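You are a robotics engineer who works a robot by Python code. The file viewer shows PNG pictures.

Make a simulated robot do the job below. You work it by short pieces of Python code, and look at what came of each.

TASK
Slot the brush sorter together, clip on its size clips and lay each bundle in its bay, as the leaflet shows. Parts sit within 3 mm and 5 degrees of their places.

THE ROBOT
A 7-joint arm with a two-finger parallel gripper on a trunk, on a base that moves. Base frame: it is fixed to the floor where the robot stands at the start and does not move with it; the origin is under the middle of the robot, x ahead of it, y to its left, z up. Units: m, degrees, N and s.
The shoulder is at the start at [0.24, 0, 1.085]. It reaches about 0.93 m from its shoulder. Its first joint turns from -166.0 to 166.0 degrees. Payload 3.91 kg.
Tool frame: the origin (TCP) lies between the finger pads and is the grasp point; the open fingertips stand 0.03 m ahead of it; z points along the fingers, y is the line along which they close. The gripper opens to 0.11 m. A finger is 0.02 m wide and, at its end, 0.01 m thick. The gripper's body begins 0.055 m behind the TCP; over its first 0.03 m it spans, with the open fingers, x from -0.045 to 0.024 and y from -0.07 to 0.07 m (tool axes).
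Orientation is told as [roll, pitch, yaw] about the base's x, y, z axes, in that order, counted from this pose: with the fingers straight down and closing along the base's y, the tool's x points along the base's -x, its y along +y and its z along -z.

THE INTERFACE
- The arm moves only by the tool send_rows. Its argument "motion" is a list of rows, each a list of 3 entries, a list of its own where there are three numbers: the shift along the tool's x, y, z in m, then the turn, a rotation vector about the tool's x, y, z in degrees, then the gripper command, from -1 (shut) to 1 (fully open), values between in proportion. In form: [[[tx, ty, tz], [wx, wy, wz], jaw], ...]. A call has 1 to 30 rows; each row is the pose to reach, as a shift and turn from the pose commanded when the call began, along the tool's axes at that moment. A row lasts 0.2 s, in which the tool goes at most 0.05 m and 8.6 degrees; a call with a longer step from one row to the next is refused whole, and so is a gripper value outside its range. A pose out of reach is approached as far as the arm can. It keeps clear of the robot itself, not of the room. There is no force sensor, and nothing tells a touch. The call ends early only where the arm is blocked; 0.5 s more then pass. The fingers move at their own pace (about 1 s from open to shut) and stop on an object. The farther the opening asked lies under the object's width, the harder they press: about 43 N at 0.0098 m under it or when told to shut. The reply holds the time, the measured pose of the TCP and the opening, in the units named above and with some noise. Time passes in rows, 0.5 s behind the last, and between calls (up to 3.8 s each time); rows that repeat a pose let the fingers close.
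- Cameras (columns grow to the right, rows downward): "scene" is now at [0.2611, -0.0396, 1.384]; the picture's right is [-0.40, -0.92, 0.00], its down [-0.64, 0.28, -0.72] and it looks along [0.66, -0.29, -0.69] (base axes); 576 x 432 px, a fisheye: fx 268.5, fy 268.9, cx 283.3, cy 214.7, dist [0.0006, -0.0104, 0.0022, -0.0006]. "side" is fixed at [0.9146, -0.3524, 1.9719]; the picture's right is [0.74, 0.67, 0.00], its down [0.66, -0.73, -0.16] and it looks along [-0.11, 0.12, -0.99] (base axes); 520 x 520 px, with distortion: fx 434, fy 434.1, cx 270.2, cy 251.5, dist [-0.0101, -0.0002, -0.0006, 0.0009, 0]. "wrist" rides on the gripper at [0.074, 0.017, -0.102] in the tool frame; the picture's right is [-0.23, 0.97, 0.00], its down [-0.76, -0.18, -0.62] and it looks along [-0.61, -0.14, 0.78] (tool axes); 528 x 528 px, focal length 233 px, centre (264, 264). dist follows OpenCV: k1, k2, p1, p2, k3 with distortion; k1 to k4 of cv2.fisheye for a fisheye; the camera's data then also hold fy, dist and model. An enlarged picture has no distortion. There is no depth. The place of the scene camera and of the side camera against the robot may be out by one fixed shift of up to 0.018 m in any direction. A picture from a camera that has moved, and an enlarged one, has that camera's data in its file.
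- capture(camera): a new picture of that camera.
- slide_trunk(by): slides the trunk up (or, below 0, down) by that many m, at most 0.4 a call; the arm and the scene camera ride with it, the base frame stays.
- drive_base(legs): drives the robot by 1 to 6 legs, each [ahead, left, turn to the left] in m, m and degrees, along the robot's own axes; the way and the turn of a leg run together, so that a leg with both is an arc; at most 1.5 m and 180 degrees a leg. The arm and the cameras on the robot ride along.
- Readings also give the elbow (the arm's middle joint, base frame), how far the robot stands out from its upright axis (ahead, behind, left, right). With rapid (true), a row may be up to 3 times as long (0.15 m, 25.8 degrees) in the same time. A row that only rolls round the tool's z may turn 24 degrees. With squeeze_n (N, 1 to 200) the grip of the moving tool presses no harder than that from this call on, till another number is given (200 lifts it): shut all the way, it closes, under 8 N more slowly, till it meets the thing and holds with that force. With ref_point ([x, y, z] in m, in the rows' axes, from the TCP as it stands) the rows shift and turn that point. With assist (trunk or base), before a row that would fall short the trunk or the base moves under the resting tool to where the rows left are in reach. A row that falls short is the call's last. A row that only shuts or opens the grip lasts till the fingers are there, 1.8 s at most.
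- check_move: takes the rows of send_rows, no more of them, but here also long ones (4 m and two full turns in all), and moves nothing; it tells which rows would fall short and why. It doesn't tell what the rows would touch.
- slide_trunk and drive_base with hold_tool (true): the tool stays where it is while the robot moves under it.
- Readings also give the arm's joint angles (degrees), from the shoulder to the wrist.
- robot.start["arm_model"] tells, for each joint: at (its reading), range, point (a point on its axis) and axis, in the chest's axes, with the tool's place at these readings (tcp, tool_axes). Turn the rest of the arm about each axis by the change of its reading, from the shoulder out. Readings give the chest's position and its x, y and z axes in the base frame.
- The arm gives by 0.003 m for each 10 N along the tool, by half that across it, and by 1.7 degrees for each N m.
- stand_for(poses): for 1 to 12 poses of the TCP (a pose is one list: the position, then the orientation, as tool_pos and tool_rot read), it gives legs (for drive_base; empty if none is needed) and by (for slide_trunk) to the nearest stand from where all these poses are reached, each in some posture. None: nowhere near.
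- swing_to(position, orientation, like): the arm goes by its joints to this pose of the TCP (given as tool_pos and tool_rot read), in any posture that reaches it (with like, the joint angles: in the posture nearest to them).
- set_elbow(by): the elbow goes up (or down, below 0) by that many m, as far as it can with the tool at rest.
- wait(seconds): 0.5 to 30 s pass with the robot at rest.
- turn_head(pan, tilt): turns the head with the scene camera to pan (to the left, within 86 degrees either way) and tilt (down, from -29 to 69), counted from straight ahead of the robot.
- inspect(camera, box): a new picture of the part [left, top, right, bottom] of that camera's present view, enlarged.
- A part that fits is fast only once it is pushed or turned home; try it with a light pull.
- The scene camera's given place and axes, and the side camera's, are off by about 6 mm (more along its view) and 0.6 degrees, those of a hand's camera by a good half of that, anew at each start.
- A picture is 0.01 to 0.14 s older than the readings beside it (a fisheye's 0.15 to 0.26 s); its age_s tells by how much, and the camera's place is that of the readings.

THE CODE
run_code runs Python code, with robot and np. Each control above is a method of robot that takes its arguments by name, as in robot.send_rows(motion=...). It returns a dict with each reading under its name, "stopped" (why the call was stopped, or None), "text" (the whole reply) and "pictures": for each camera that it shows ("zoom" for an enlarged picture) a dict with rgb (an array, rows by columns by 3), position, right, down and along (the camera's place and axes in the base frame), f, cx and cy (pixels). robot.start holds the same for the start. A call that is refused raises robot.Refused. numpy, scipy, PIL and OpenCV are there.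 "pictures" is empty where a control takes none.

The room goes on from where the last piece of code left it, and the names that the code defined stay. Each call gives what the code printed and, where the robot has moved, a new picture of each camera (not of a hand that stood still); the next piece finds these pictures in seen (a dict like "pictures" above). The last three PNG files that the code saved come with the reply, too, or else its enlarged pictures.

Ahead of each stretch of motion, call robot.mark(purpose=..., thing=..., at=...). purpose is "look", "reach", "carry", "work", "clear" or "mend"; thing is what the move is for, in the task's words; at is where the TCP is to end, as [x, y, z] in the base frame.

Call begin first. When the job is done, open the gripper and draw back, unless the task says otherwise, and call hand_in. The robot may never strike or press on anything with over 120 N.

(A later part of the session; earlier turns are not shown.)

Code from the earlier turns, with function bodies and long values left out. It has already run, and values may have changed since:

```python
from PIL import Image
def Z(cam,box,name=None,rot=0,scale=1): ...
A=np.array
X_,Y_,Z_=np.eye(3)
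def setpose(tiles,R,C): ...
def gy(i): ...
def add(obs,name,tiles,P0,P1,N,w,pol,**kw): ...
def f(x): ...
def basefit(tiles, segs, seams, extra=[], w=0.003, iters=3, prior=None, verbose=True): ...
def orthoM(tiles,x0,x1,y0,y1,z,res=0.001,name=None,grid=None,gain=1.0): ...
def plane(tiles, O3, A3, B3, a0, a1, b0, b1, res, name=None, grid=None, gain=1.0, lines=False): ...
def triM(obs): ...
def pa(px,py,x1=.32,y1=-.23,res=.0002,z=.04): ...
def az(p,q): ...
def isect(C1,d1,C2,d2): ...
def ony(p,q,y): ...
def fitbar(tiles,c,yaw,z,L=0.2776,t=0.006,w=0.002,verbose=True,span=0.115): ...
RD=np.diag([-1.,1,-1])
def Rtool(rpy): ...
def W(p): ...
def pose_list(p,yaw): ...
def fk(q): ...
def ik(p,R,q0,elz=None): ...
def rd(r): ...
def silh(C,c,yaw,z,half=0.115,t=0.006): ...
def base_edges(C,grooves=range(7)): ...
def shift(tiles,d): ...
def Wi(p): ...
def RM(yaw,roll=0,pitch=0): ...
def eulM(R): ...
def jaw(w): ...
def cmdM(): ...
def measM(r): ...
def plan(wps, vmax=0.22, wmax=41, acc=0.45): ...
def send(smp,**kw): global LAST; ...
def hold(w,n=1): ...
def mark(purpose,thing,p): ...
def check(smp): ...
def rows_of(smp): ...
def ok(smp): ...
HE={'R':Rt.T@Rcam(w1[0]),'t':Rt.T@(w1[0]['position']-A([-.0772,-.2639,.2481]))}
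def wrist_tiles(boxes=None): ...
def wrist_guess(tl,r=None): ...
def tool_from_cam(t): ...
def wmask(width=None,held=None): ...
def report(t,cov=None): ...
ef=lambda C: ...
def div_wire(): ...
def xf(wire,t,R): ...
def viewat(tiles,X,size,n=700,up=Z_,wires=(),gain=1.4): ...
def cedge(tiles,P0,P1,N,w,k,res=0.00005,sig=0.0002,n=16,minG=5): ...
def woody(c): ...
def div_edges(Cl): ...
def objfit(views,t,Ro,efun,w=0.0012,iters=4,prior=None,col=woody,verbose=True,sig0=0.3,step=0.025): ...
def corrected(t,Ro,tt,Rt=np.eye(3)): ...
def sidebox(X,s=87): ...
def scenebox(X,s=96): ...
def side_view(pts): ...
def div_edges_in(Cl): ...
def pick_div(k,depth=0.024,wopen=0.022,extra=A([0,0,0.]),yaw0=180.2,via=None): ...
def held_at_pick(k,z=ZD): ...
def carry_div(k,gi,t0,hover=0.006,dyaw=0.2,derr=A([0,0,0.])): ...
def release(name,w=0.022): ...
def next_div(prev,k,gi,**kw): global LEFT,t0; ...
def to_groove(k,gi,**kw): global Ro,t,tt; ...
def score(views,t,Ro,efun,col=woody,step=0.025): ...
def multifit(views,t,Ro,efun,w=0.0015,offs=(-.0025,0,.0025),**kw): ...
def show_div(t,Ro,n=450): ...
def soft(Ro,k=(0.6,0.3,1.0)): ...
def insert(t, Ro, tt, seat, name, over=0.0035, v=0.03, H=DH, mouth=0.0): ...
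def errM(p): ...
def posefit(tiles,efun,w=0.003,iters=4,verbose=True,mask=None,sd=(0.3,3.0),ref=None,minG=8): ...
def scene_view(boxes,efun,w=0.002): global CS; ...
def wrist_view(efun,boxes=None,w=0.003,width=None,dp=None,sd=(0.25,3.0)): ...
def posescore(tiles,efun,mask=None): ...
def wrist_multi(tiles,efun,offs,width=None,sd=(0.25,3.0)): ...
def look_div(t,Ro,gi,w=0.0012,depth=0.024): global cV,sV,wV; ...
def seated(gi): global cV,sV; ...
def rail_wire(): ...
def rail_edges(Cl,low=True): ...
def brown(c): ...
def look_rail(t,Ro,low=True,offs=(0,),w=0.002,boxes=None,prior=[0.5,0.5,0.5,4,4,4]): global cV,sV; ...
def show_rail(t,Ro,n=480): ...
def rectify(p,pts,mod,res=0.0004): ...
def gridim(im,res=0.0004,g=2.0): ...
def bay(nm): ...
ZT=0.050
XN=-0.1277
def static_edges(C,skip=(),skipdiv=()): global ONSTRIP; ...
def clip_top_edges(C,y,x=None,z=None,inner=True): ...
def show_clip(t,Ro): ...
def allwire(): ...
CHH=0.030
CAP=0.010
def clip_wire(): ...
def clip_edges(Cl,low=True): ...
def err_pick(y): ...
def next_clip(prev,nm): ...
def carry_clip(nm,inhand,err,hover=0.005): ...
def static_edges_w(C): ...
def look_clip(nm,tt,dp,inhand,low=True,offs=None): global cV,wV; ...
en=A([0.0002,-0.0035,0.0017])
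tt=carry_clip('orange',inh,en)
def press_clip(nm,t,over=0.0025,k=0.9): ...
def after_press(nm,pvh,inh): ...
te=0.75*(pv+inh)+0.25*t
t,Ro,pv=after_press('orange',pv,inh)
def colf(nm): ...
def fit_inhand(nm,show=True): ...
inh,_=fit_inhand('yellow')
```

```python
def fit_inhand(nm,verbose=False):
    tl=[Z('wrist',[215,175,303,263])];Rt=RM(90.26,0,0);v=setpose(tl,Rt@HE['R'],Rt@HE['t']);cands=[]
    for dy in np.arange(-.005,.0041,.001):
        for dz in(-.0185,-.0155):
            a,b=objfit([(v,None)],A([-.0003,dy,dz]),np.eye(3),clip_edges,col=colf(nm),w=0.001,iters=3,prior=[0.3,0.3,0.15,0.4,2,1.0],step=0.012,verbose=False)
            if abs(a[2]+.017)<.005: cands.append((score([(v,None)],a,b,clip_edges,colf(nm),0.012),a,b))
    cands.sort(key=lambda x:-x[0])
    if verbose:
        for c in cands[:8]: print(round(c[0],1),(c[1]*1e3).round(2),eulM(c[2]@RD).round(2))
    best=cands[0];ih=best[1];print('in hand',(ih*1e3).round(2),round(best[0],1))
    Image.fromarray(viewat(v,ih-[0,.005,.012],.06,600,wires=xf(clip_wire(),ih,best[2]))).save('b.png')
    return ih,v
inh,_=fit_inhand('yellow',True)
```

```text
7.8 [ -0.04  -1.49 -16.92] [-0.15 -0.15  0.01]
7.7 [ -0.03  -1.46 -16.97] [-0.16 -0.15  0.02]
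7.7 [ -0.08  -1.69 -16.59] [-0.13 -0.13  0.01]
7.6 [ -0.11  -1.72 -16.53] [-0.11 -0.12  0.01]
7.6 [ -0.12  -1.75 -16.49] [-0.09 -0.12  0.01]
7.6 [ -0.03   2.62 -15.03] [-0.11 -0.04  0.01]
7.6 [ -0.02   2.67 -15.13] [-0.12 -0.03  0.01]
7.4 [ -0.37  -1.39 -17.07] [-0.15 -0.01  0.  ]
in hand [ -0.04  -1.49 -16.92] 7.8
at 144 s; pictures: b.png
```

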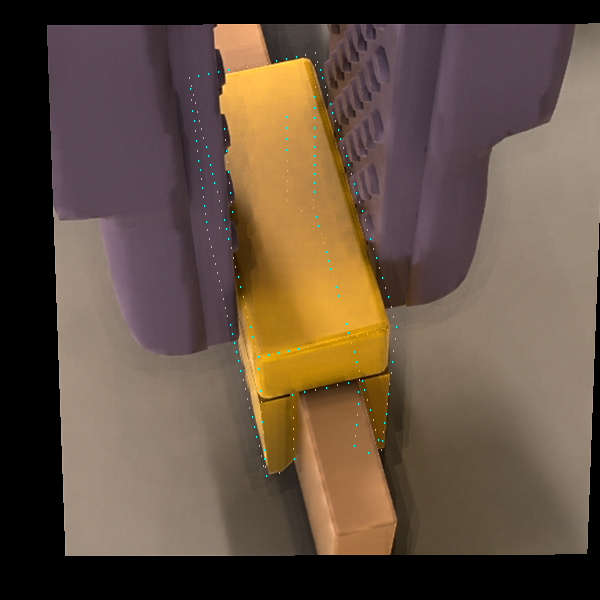

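```python
inh=A([-0.0003,-0.0017,-0.0165]);en=A([0.0002,-0.0042,0.002])
def hover_clip(nm,en):
    global inh,t,Ro,pv,tt
    tt=carry_clip(nm,inh,en)
    inh,_=fit_inhand(nm)
    t,Ro,pv=look_clip(nm,tt,en,inh);print('wrist only',((pv+inh-A([XN,bay(nm),ZT+CAP]))*1e3).round(2))
hover_clip('yellow',en)
```

```text
t 148.5 rows 19 stopped None | cmd [-127.6   37.7   99.5] [ 0.    0.   90.26] | meas-cmd [ 1.4 -4.2  1.7] [-0.2   0.1   0.04] w 0.0122 q [-99.3, 94.0, 81.1, 127.4, 81.2, 94.7, 60.8] chest z 1.083
in hand [ -0.06  -1.52 -16.94] 10.2
n 39 med 0.026 out 1 sd [0.115 0.055 0.032] [0.19 0.35 0.21] C [-0.1426 -0.0392  0.2043]
score 39.7
vis tool [-127.73   32.14  103.14] [2.000e-02 2.700e-01 9.028e+01] | vis-cmd [-0.13 -5.51  3.64] [0.02 0.27 0.02] | vis-meas [-1.52 -1.31  1.94] [ 0.22  0.17 -0.02]
n 88 med 0.045 out 2 sd [0.025 0.029 0.016] [0.3  0.22 0.31] C [-0.4226 -0.1587  0.5188]
obj t [-127.93   30.62   86.25] rot [-0.06 -0.12  0.01] sd [0.17 0.19 0.28] [0.37 0.41 0.17] {0: (6, 0.02), 1: (3, 0.04)}
in hand [ -0.2   -1.52 -16.89] | off place [-0.23 -1.13 26.25]
wrist only [-0.09 -1.13 26.2 ]
at 148 s; pictures: scene, wrist, side, b.png, a.png
```

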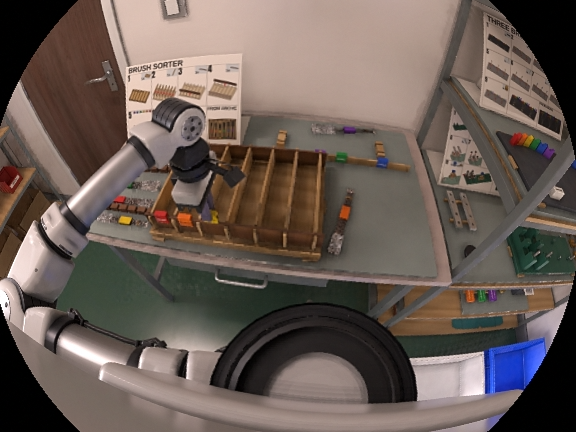

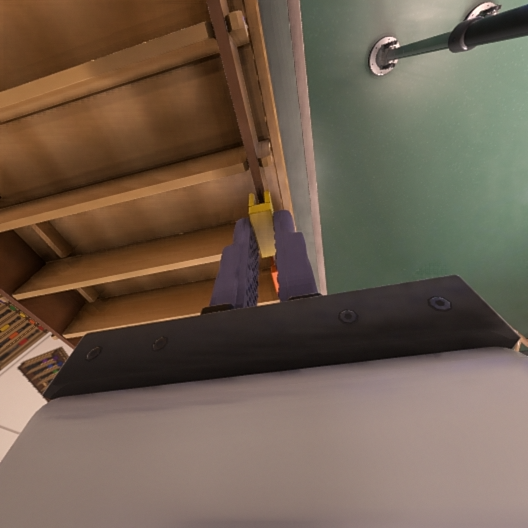

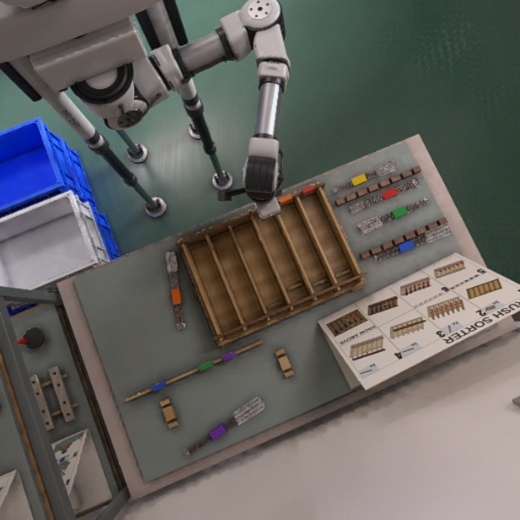

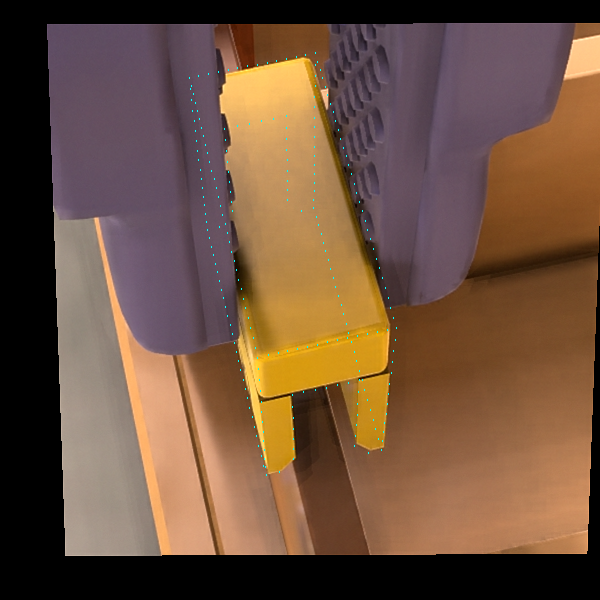

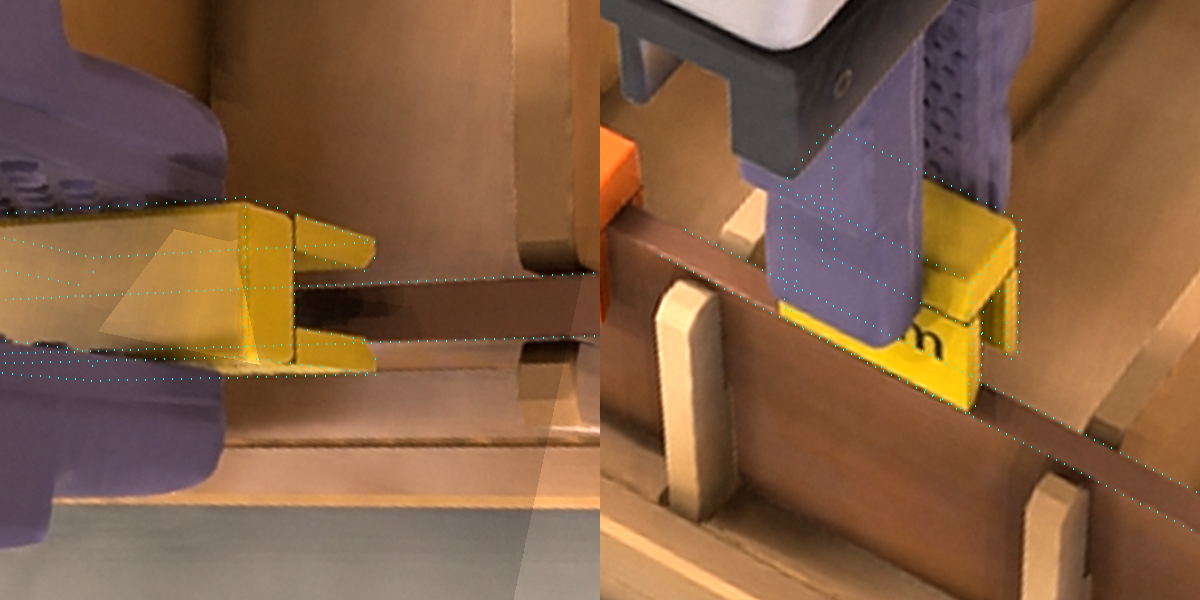

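```python
def finish_clip(nm,bias=0.0004):
    global t,Ro,pv
    te=0.6*(pv+inh)+0.4*t+A([0,bias,0])
    press_clip(nm,te,over=0.002)
    t,Ro,pv=after_press(nm,pv,inh);print('wrist only',((pv+inh-A([XN,bay(nm),ZT+CAP]))*1e3).round(2))
finish_clip('yellow')
```

```text
t 150.2 rows 7 stopped None | cmd [-127.6   38.4   71.3] [ 0.    0.   90.26] | meas-cmd [-0.7 -2.7  5. ] [-0.1   0.1   0.04] w 0.0122 q [-99.4, 92.3, 84.5, 127.9, 84.7, 92.9, 60.8] chest z 1.0833
n 30 med 0.019 out 0 sd [0.113 0.09  0.063] [0.24 0.32 0.19] C [-0.1429 -0.0378  0.1794]
score 31.1
vis tool [-127.87   33.64   78.3 ] [6.000e-02 1.200e-01 9.033e+01] | vis-cmd [-0.22 -4.74  7.02] [0.06 0.12 0.07] | vis-meas [ 0.47 -2.02  2.  ] [0.16 0.02 0.03]
n 86 med 0.03 out 3 sd [0.027 0.028 0.016] [0.26 0.23 0.3 ] C [-0.4222 -0.1589  0.518 ]
obj t [-128.15   32.87   60.23] rot [ 0.13 -2.68  0.06] sd [0.22 0.25 0.42] [0.43 0.55 0.18] {0: (4, 0.01), 1: (4, 0.01)}
in hand [ -0.27  -0.78 -18.07] | off place [-0.45  1.12  0.23]
wrist only [-0.24  0.37  1.36]
at 150 s; pictures: scene, wrist, side, a.png
```

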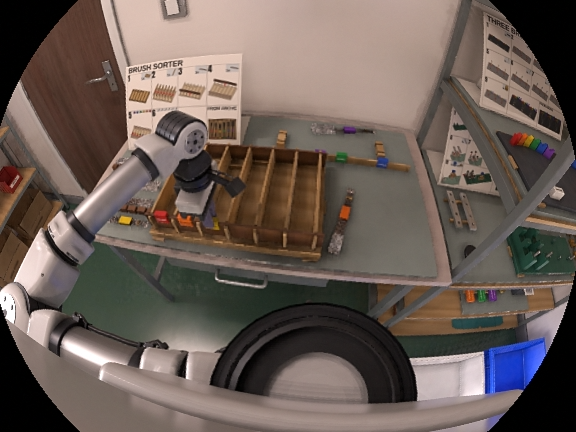

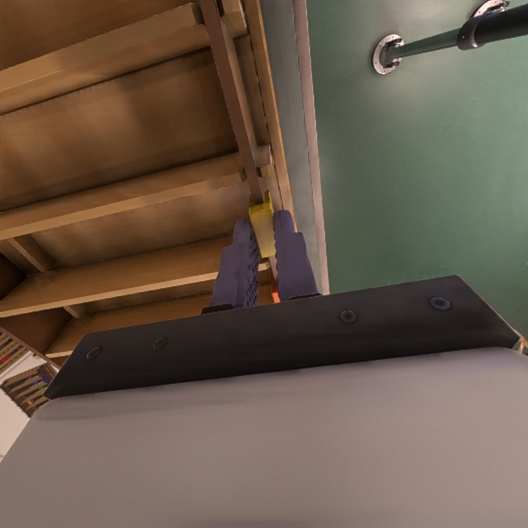

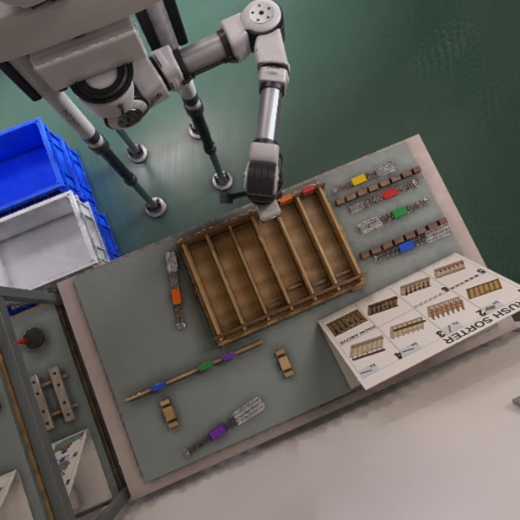

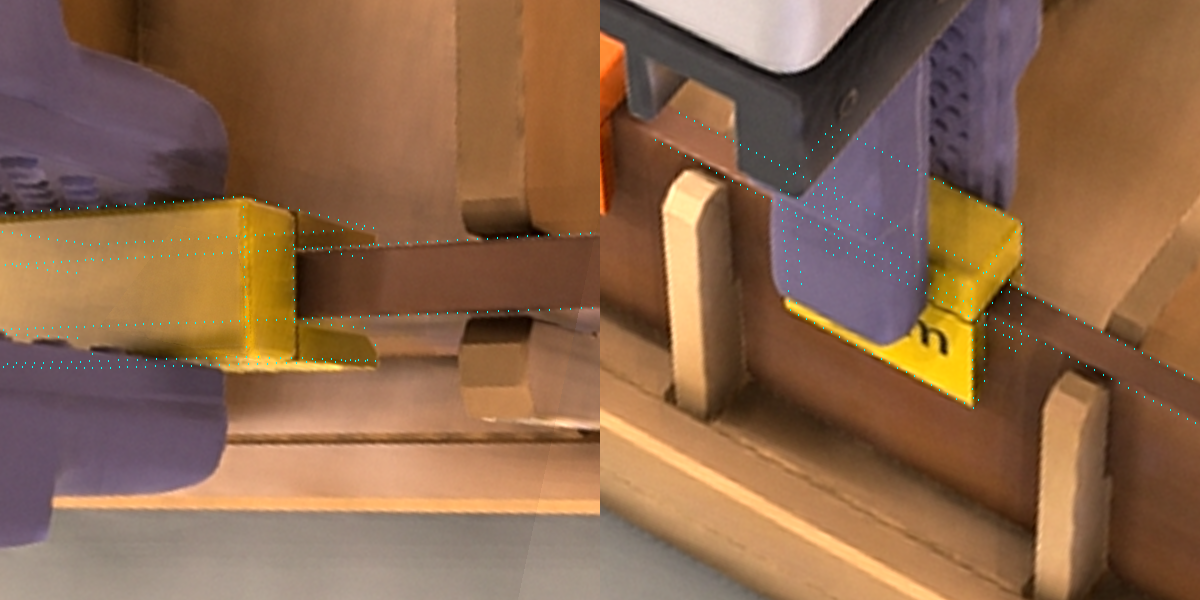

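```python
import inspect as _i
inh=next_clip('yellow','green');print(inh*1e3)
```

```text
t 151.0 rows 1 stopped None | cmd [-127.6   38.4   73.3] [ 0.    0.   90.26] | meas-cmd [-0.2 -2.8  0.4] [-0.1   0.1   0.04] w 0.0262 q [-99.5, 92.3, 84.6, 128.0, 84.8, 92.8, 60.8] chest z 1.0829
t 155.3 rows 17 stopped None | cmd [ 184.4 -252.4   24.2] [ 0.    0.   90.26] | meas-cmd [ 0.3 -4.5  0.1] [-0.1  -0.    0.04] w 0.0122 q [-29.1, 91.9, 94.4, 72.0, 86.8, 86.3, 46.9] chest z 1.0829
in hand [ -0.3    1.63 -17.71] 9.1
[ -0.29981172   1.62656714 -17.70702225]
at 155 s; pictures: scene, wrist, side, b.png, a.png
```

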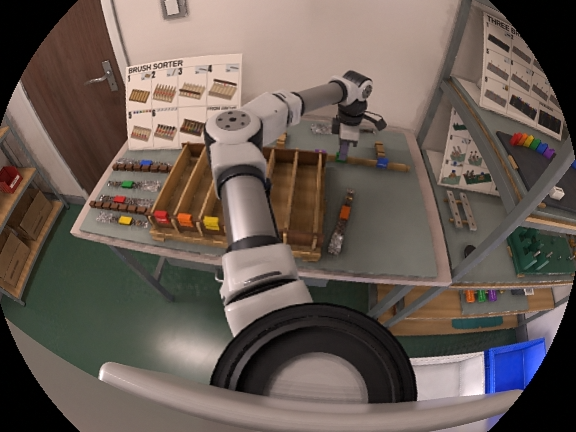

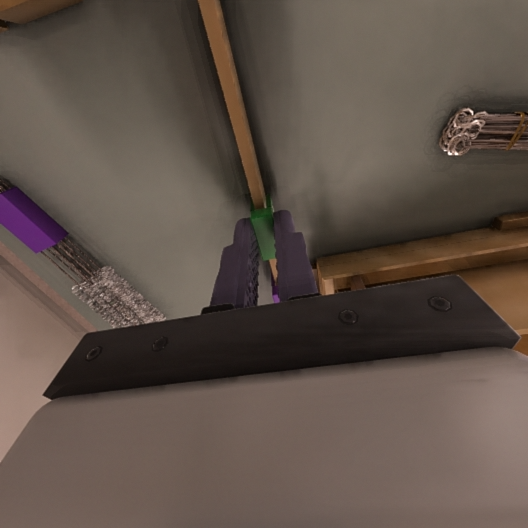

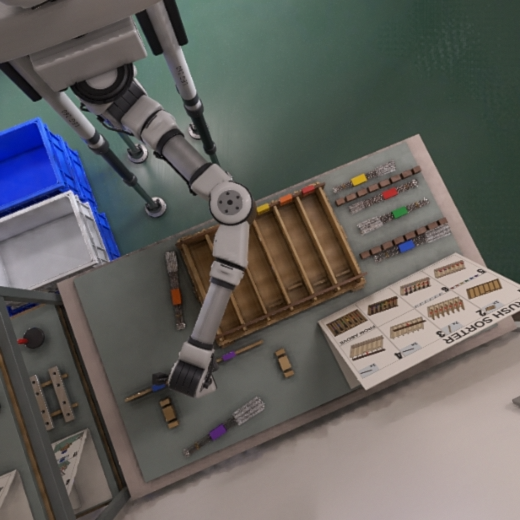

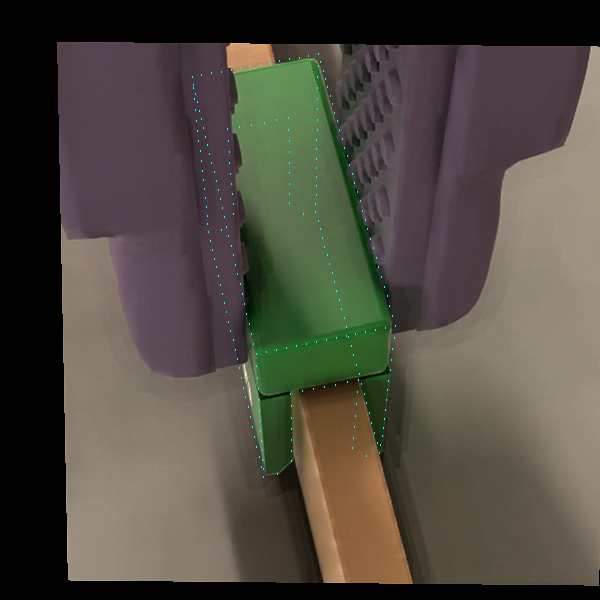

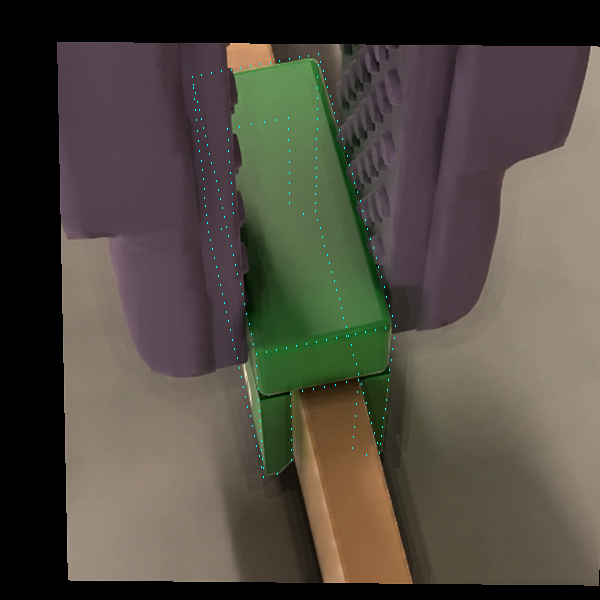

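```python
en=A([0.0002,-0.0042,0.002]);hover_clip('green',en)
```

```text
t 158.8 rows 15 stopped None | cmd [-127.6  -29.2  100.7] [ 0.    0.   90.26] | meas-cmd [-0.1 -3.5  0.1] [-0.1   0.2   0.04] w 0.0114 q [-93.2, 93.7, 80.3, 133.5, 80.4, 94.6, 48.5] chest z 1.0847
in hand [ -0.09   1.79 -18.07] 9.8
n 38 med 0.024 out 1 sd [0.11  0.056 0.029] [0.19 0.33 0.18] C [-0.1428 -0.1051  0.2039]
score 40.8
vis tool [-127.85  -33.59  102.93] [ 0.16  0.28 90.23] | vis-cmd [-0.25 -4.41  2.22] [ 0.16  0.28 -0.03] | vis-meas [-0.15 -0.92  2.13] [ 0.27  0.08 -0.07]
n 74 med 0.024 out 1 sd [0.026 0.032 0.017] [0.32 0.22 0.31] C [-0.422  -0.1589  0.5197]
obj t [-128.05  -31.33   84.22] rot [ 0.11 -0.01 -0.01] sd [0.19 0.16 0.34] [0.39 0.35 0.18] {0: (5, 0.06), 1: (2, 0.04)}
in hand [ -0.2    2.26 -18.7 ] | off place [-0.35  0.42 24.22]
wrist only [-0.25 -0.05 24.86]
at 159 s; pictures: scene, wrist, side, b.png, a.png
```

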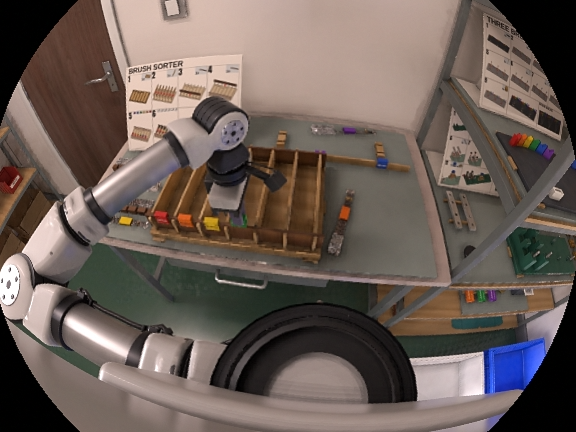

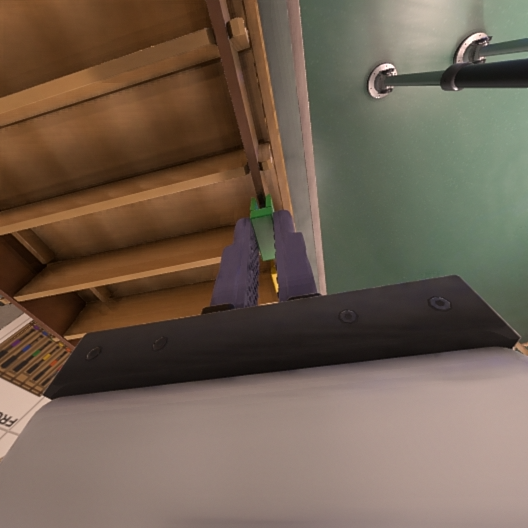

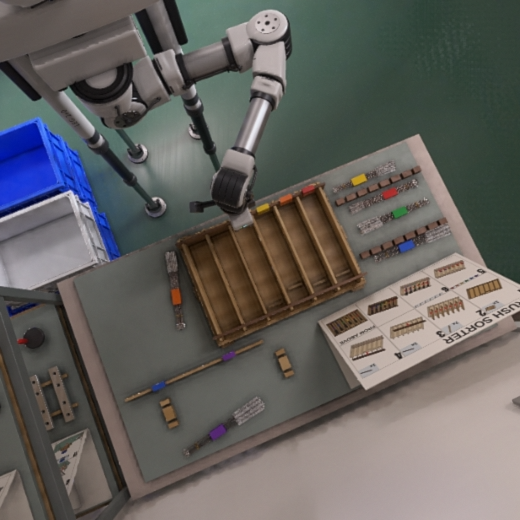

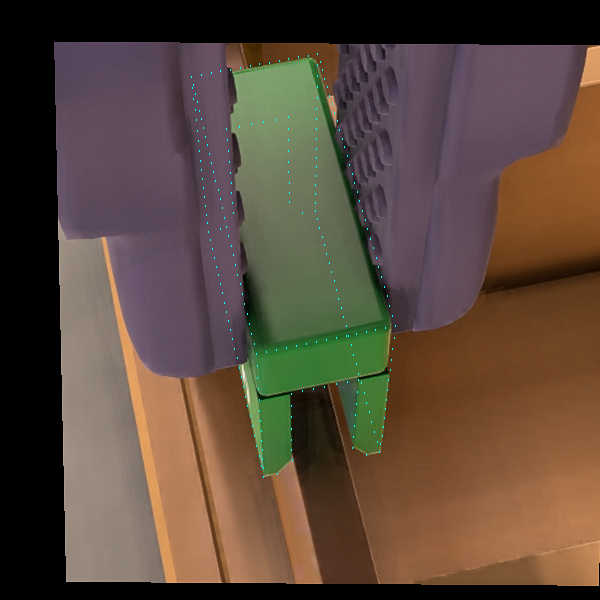

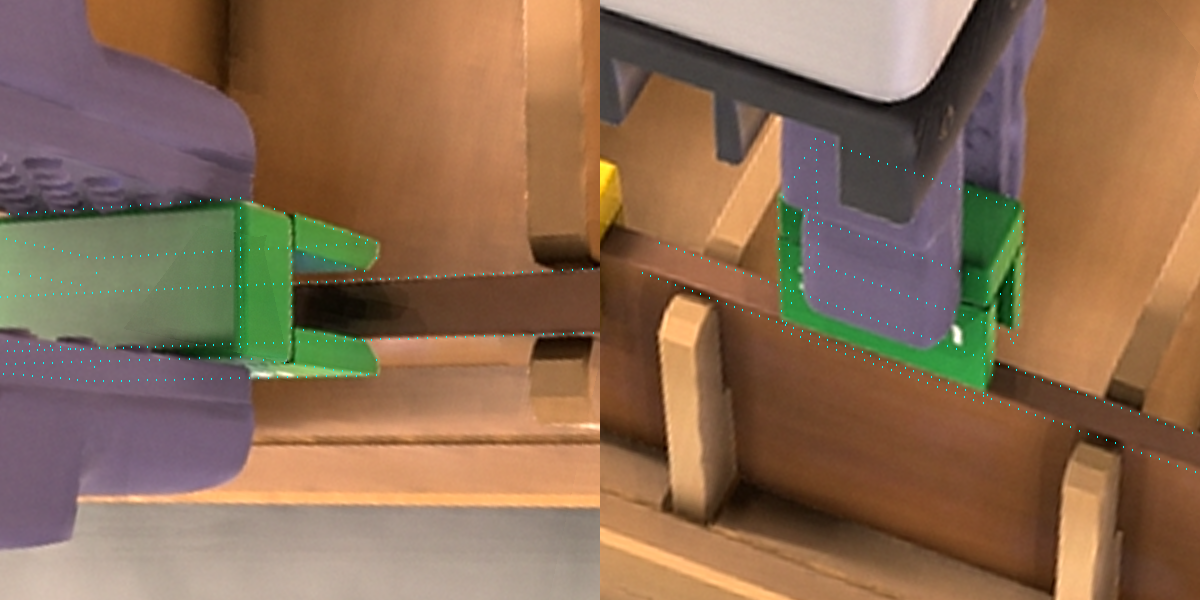

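```python
finish_clip('green')
```

```text
t 160.3 rows 6 stopped None | cmd [-127.5  -29.7   74.1] [ 0.    0.   90.26] | meas-cmd [ 0.2 -3.8  3.2] [-0.1   0.2   0.04] w 0.0114 q [-93.1, 92.2, 84.0, 134.2, 84.1, 92.9, 48.2] chest z 1.0848
n 31 med 0.018 out 0 sd [0.116 0.093 0.065] [0.26 0.32 0.19] C [-0.1425 -0.1061  0.1801]
score 32.8
vis tool [-127.6   -34.56   79.15] [ 0.22  0.35 90.34] | vis-cmd [-0.08 -4.85  5.04] [0.22 0.35 0.08] | vis-meas [-0.28 -1.08  1.85] [0.32 0.15 0.04]
n 70 med 0.03 out 0 sd [0.031 0.031 0.019] [0.28 0.26 0.34] C [-0.4225 -0.159   0.5206]
obj t [-127.88  -31.75   61.79] rot [-0.19 -0.05  0.07] sd [0.19 0.2  0.31] [0.46 0.36 0.18] {0: (1, 0.02), 1: (5, 0.03)}
in hand [ -0.27   2.82 -17.35] | off place [-0.18  0.    1.79]
wrist only [ 0.   -1.03  1.08]
at 160 s; pictures: scene, wrist, side, a.png
```

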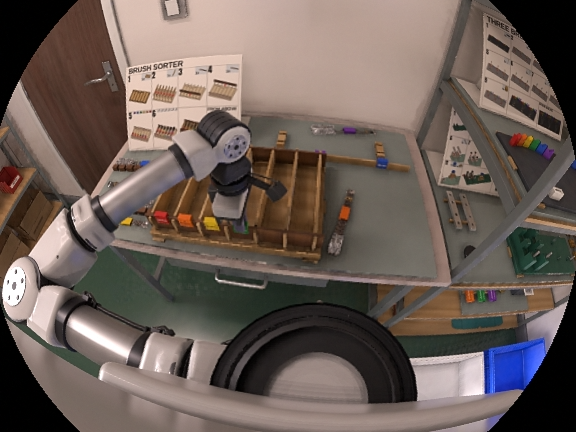

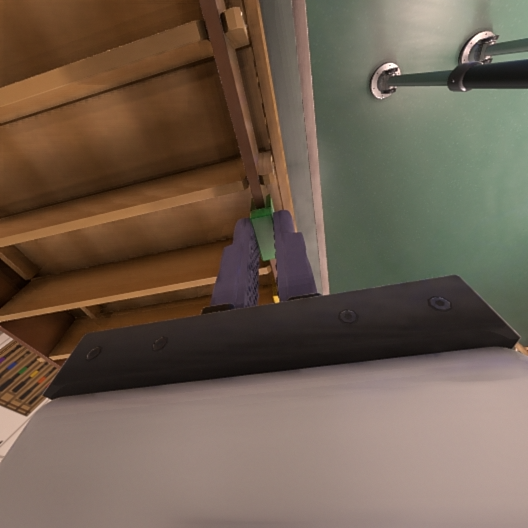

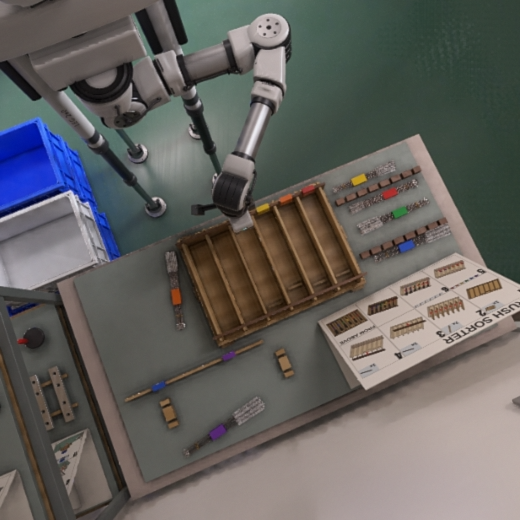

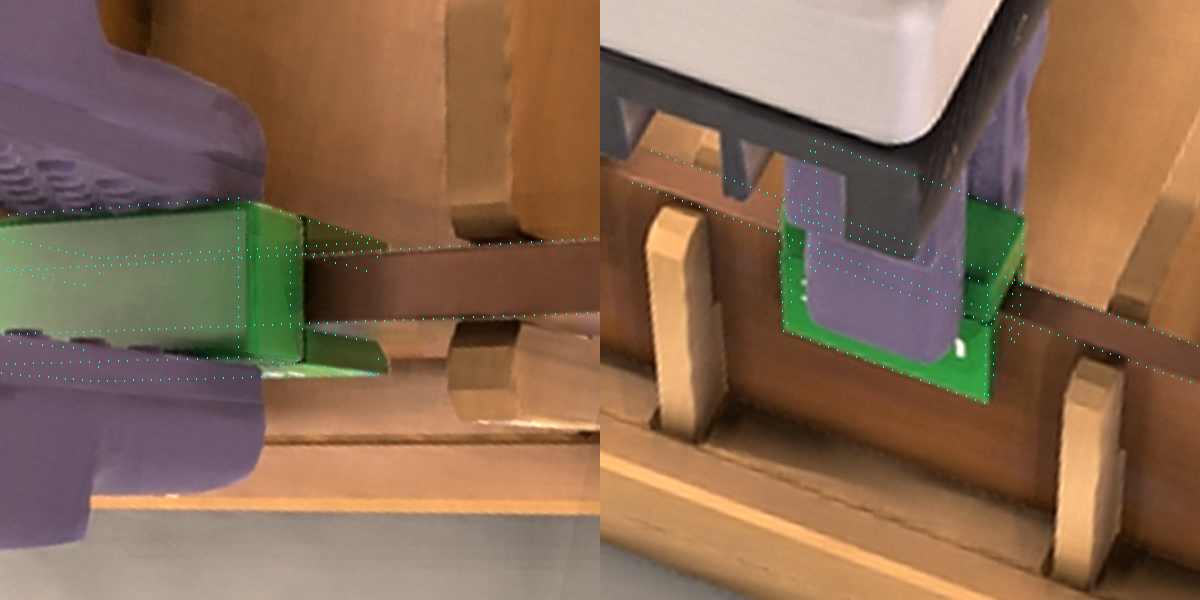

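```python
inh=next_clip('green','blue');print(inh*1e3)
```

```text
t 161.1 rows 1 stopped None | cmd [-127.5  -29.7   76.1] [ 0.    0.   90.26] | meas-cmd [-0.5 -2.8  2.2] [-0.1   0.2  -0.06] w 0.0257 q [-93.1, 92.4, 83.7, 134.3, 83.8, 93.0, 48.2] chest z 1.0847
t 165.6 rows 18 stopped None | cmd [ 184.4 -380.    24.2] [ 0.    0.   90.26] | meas-cmd [ 1.  -3.7  2.9] [-0.1   0.1  -0.06] w 0.0116 q [-13.2, 91.8, 94.9, 62.3, 86.1, 86.6, 40.6] chest z 1.0847
in hand [  0.06   0.14 -19.59] 8.0
[  0.06272397   0.13781449 -19.58981419]
at 166 s; pictures: scene, wrist, side, b.png, a.png
```

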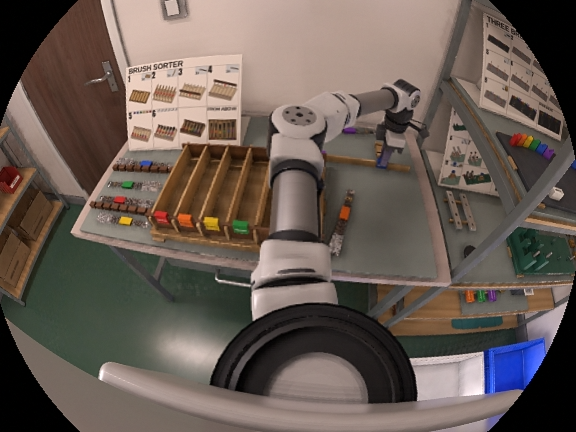

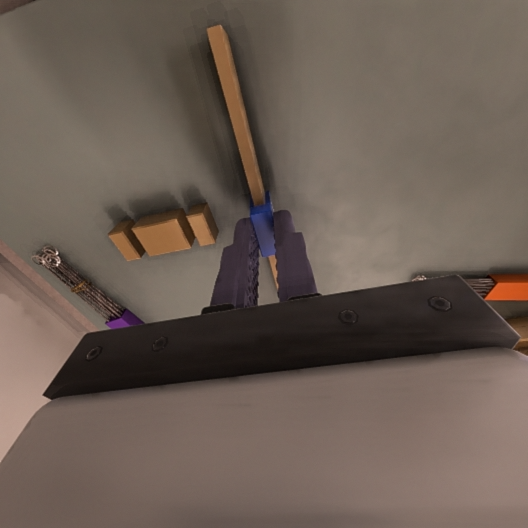

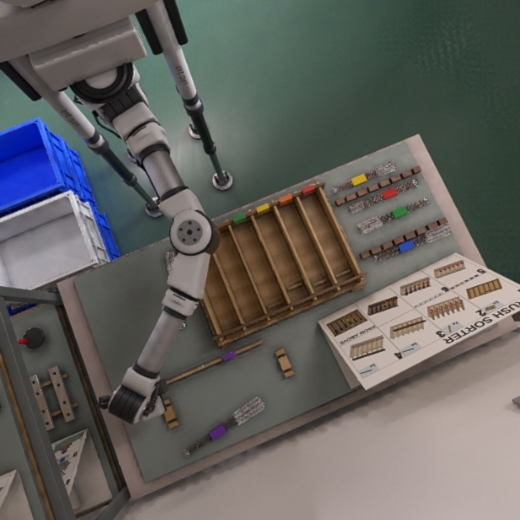

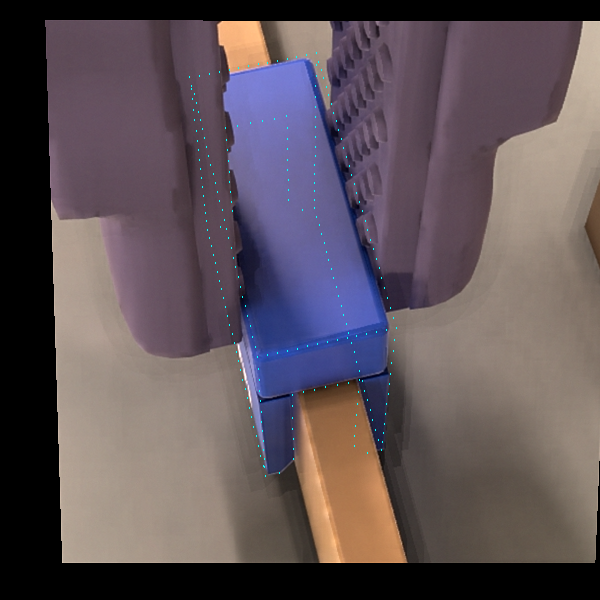

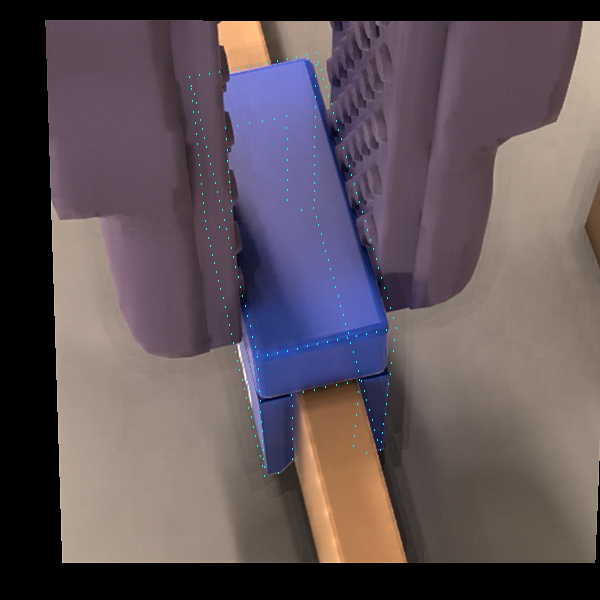

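```python
en=A([0.0002,-0.0038,0.002]);hover_clip('blue',en)
```

```text
t 169.2 rows 16 stopped None | cmd [-128.   -91.6  102.6] [ 0.    0.   90.26] | meas-cmd [ 0.8 -2.7  2. ] [-0.1   0.2  -0.06] w 0.0114 q [-85.3, 94.8, 79.8, 137.4, 79.0, 93.4, 36.8] chest z 1.0865
in hand [ -0.21  -0.08 -19.52] 11.6
n 41 med 0.024 out 0 sd [0.109 0.056 0.028] [0.19 0.33 0.18] C [-0.1429 -0.1664  0.2068]
score 41.9
vis tool [-127.79  -94.76  105.96] [ 0.27  0.22 90.25] | vis-cmd [ 0.17 -3.17  3.37] [ 0.27  0.22 -0.01] | vis-meas [-0.59 -0.42  1.36] [0.37 0.02 0.05]
n 77 med 0.049 out 4 sd [0.03  0.032 0.018] [0.26 0.24 0.34] C [-0.4227 -0.1589  0.5237]
obj t [-128.73  -94.37   85.84] rot [ 0.21 -2.44 -0.03] sd [0.2  0.28 0.43] [0.46 0.72 0.18] {0: (6, 0.02), 1: (4, 0.22)}
in hand [ -0.94   0.39 -20.12] | off place [-1.03  0.88 25.84]
wrist only [-0.3   0.41 26.43]
at 169 s; pictures: scene, wrist, side, b.png, a.png
```

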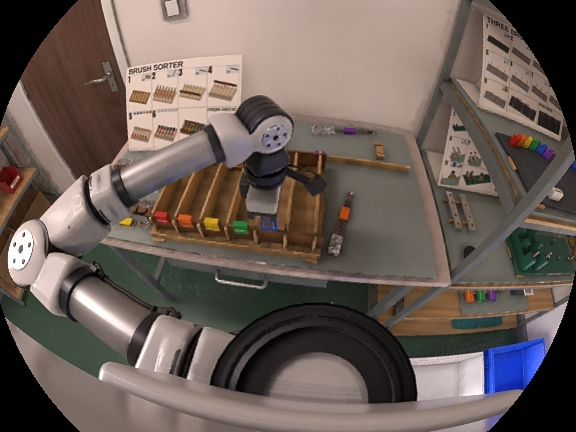

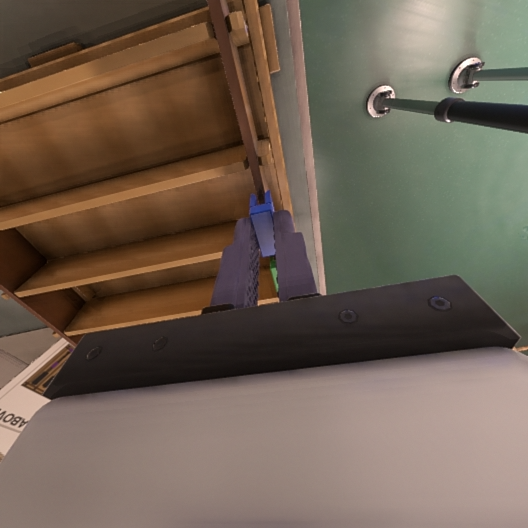

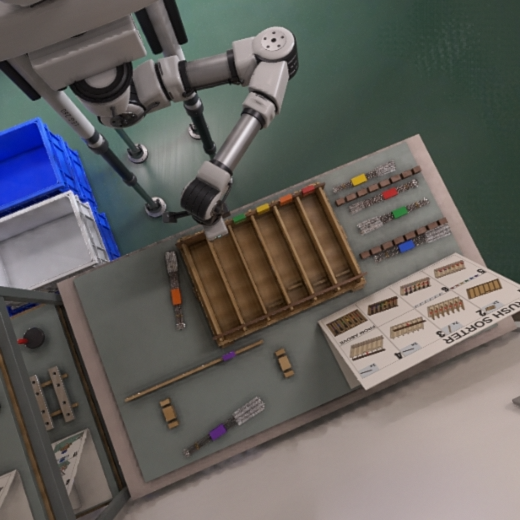

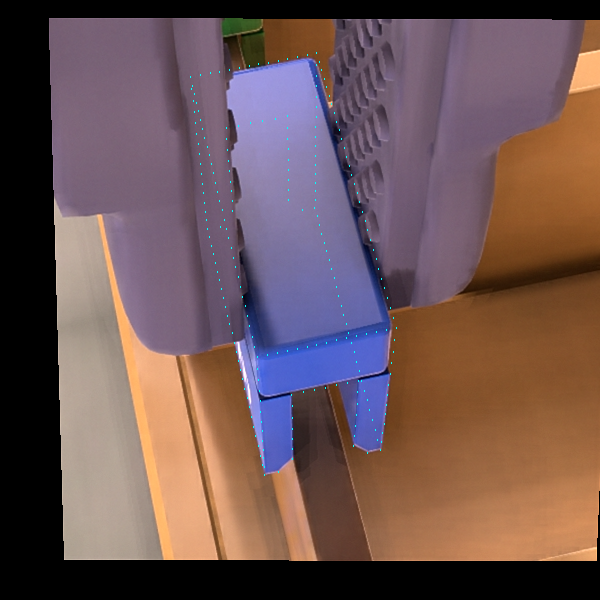

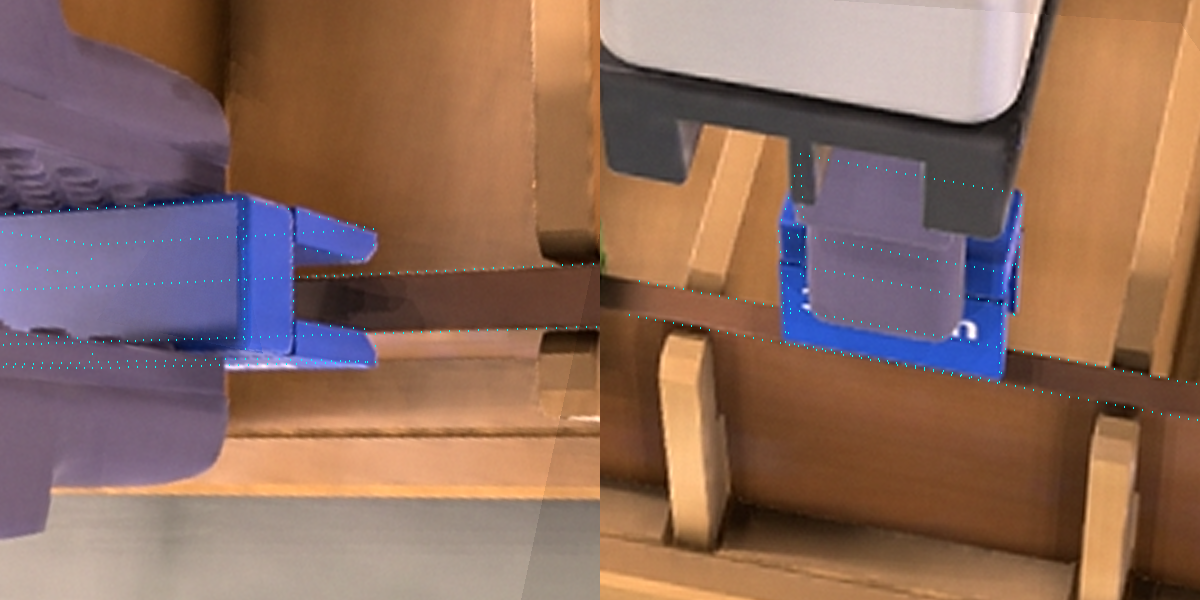

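```python
t=A([(pv+inh)[0],t[1],t[2]]);finish_clip('blue')
```

```text
t 170.9 rows 7 stopped None | cmd [-127.9  -92.6   74.4] [ 0.    0.   90.26] | meas-cmd [ 0.5 -3.5  3.8] [-0.    0.1  -0.06] w 0.0114 q [-85.0, 93.4, 84.1, 138.2, 83.3, 91.6, 36.0] chest z 1.0868
n 33 med 0.019 out 0 sd [0.11 0.09 0.06] [0.25 0.29 0.2 ] C [-0.143  -0.1685  0.1817]
score 33.8
vis tool [-128.02  -96.76   80.94] [ 0.38  0.2  90.38] | vis-cmd [-0.14 -4.17  6.54] [0.38 0.2  0.12] | vis-meas [-0.63 -0.69  2.74] [0.39 0.1  0.18]
n 62 med 0.03 out 2 sd [0.023 0.026 0.019] [0.27 0.25 0.27] C [-0.4225 -0.1591  0.5229]
obj t [-128.9   -96.33   60.87] rot [0.12 0.02 0.14] sd [0.24 0.28 0.49] [0.49 0.33 0.18] {0: (4, 0.03), 1: (4, 0.08)}
in hand [ -0.88   0.43 -20.07] | off place [-1.2  -1.08  0.87]
wrist only [-0.53 -1.59  1.42]
at 171 s; pictures: scene, wrist, side, a.png
```

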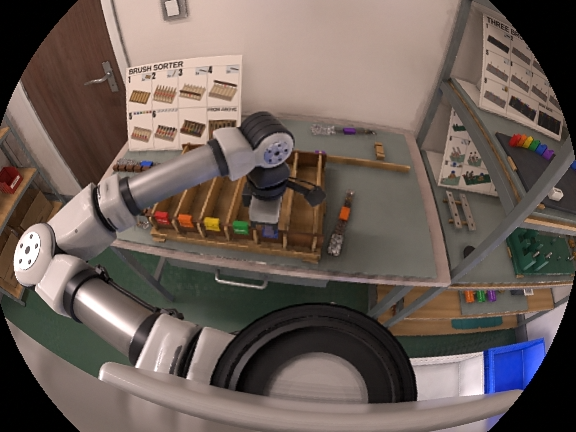

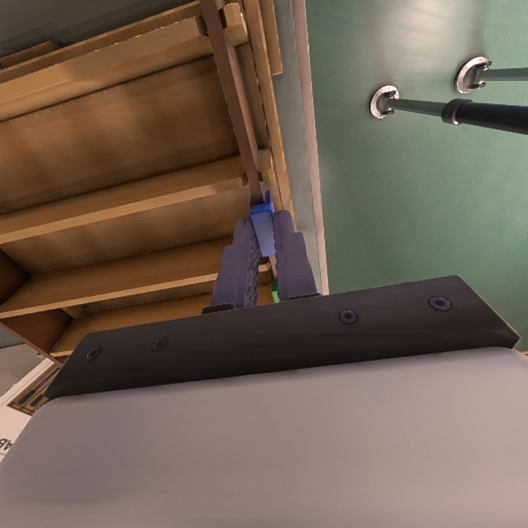

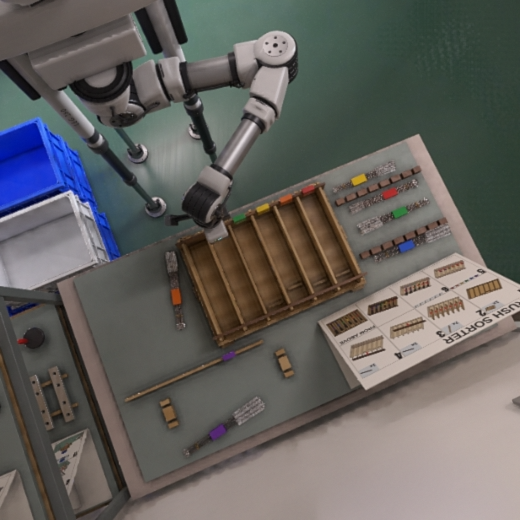

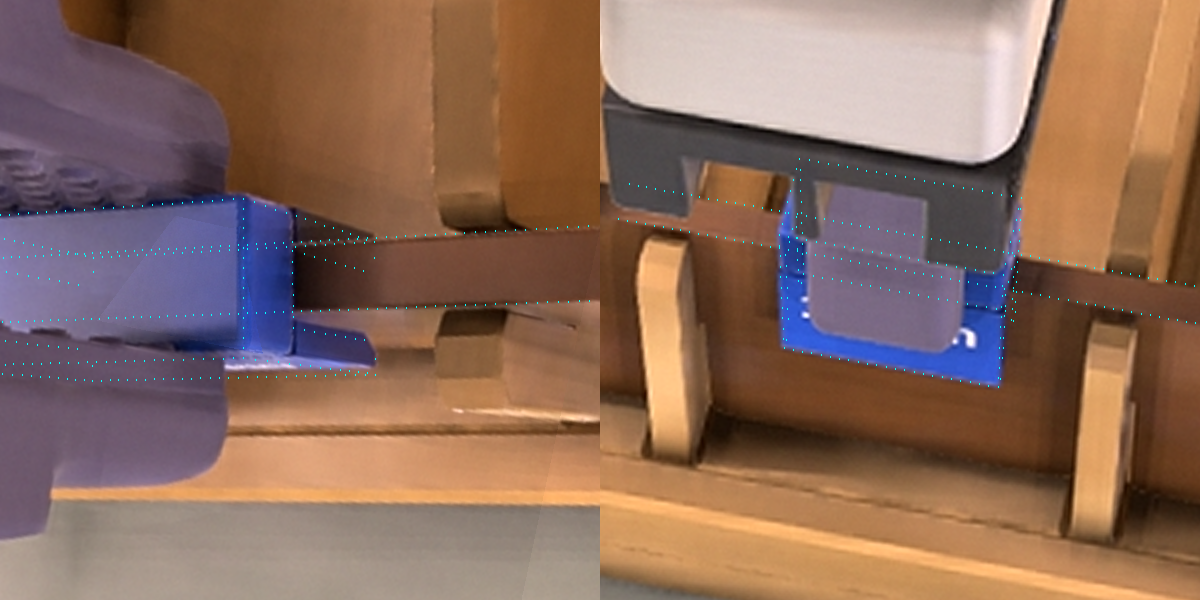

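```python
inh=next_clip('blue','purple');print(inh*1e3)
```

```text
t 171.6 rows 1 stopped None | cmd [-127.9  -92.6   76.4] [ 0.    0.   90.26] | meas-cmd [-0.6 -3.5  1.6] [-0.4  -0.    0.14] w 0.0257 q [-85.5, 93.1, 84.0, 138.5, 83.3, 91.3, 36.3] chest z 1.0863
t 175.5 rows 15 stopped None | cmd [ 184.4 -188.6   24.2] [ 0.    0.   90.26] | meas-cmd [ 0.2 -4.2 -0.2] [-0.4   0.1   0.14] w 0.0119 q [-35.9, 90.9, 92.9, 73.1, 87.9, 87.3, 52.4] chest z 1.0791
in hand [ -0.3   -0.21 -16.08] 11.8
[ -0.30351797  -0.20576172 -16.08015933]
at 176 s; pictures: scene, wrist, side, b.png, a.png
```

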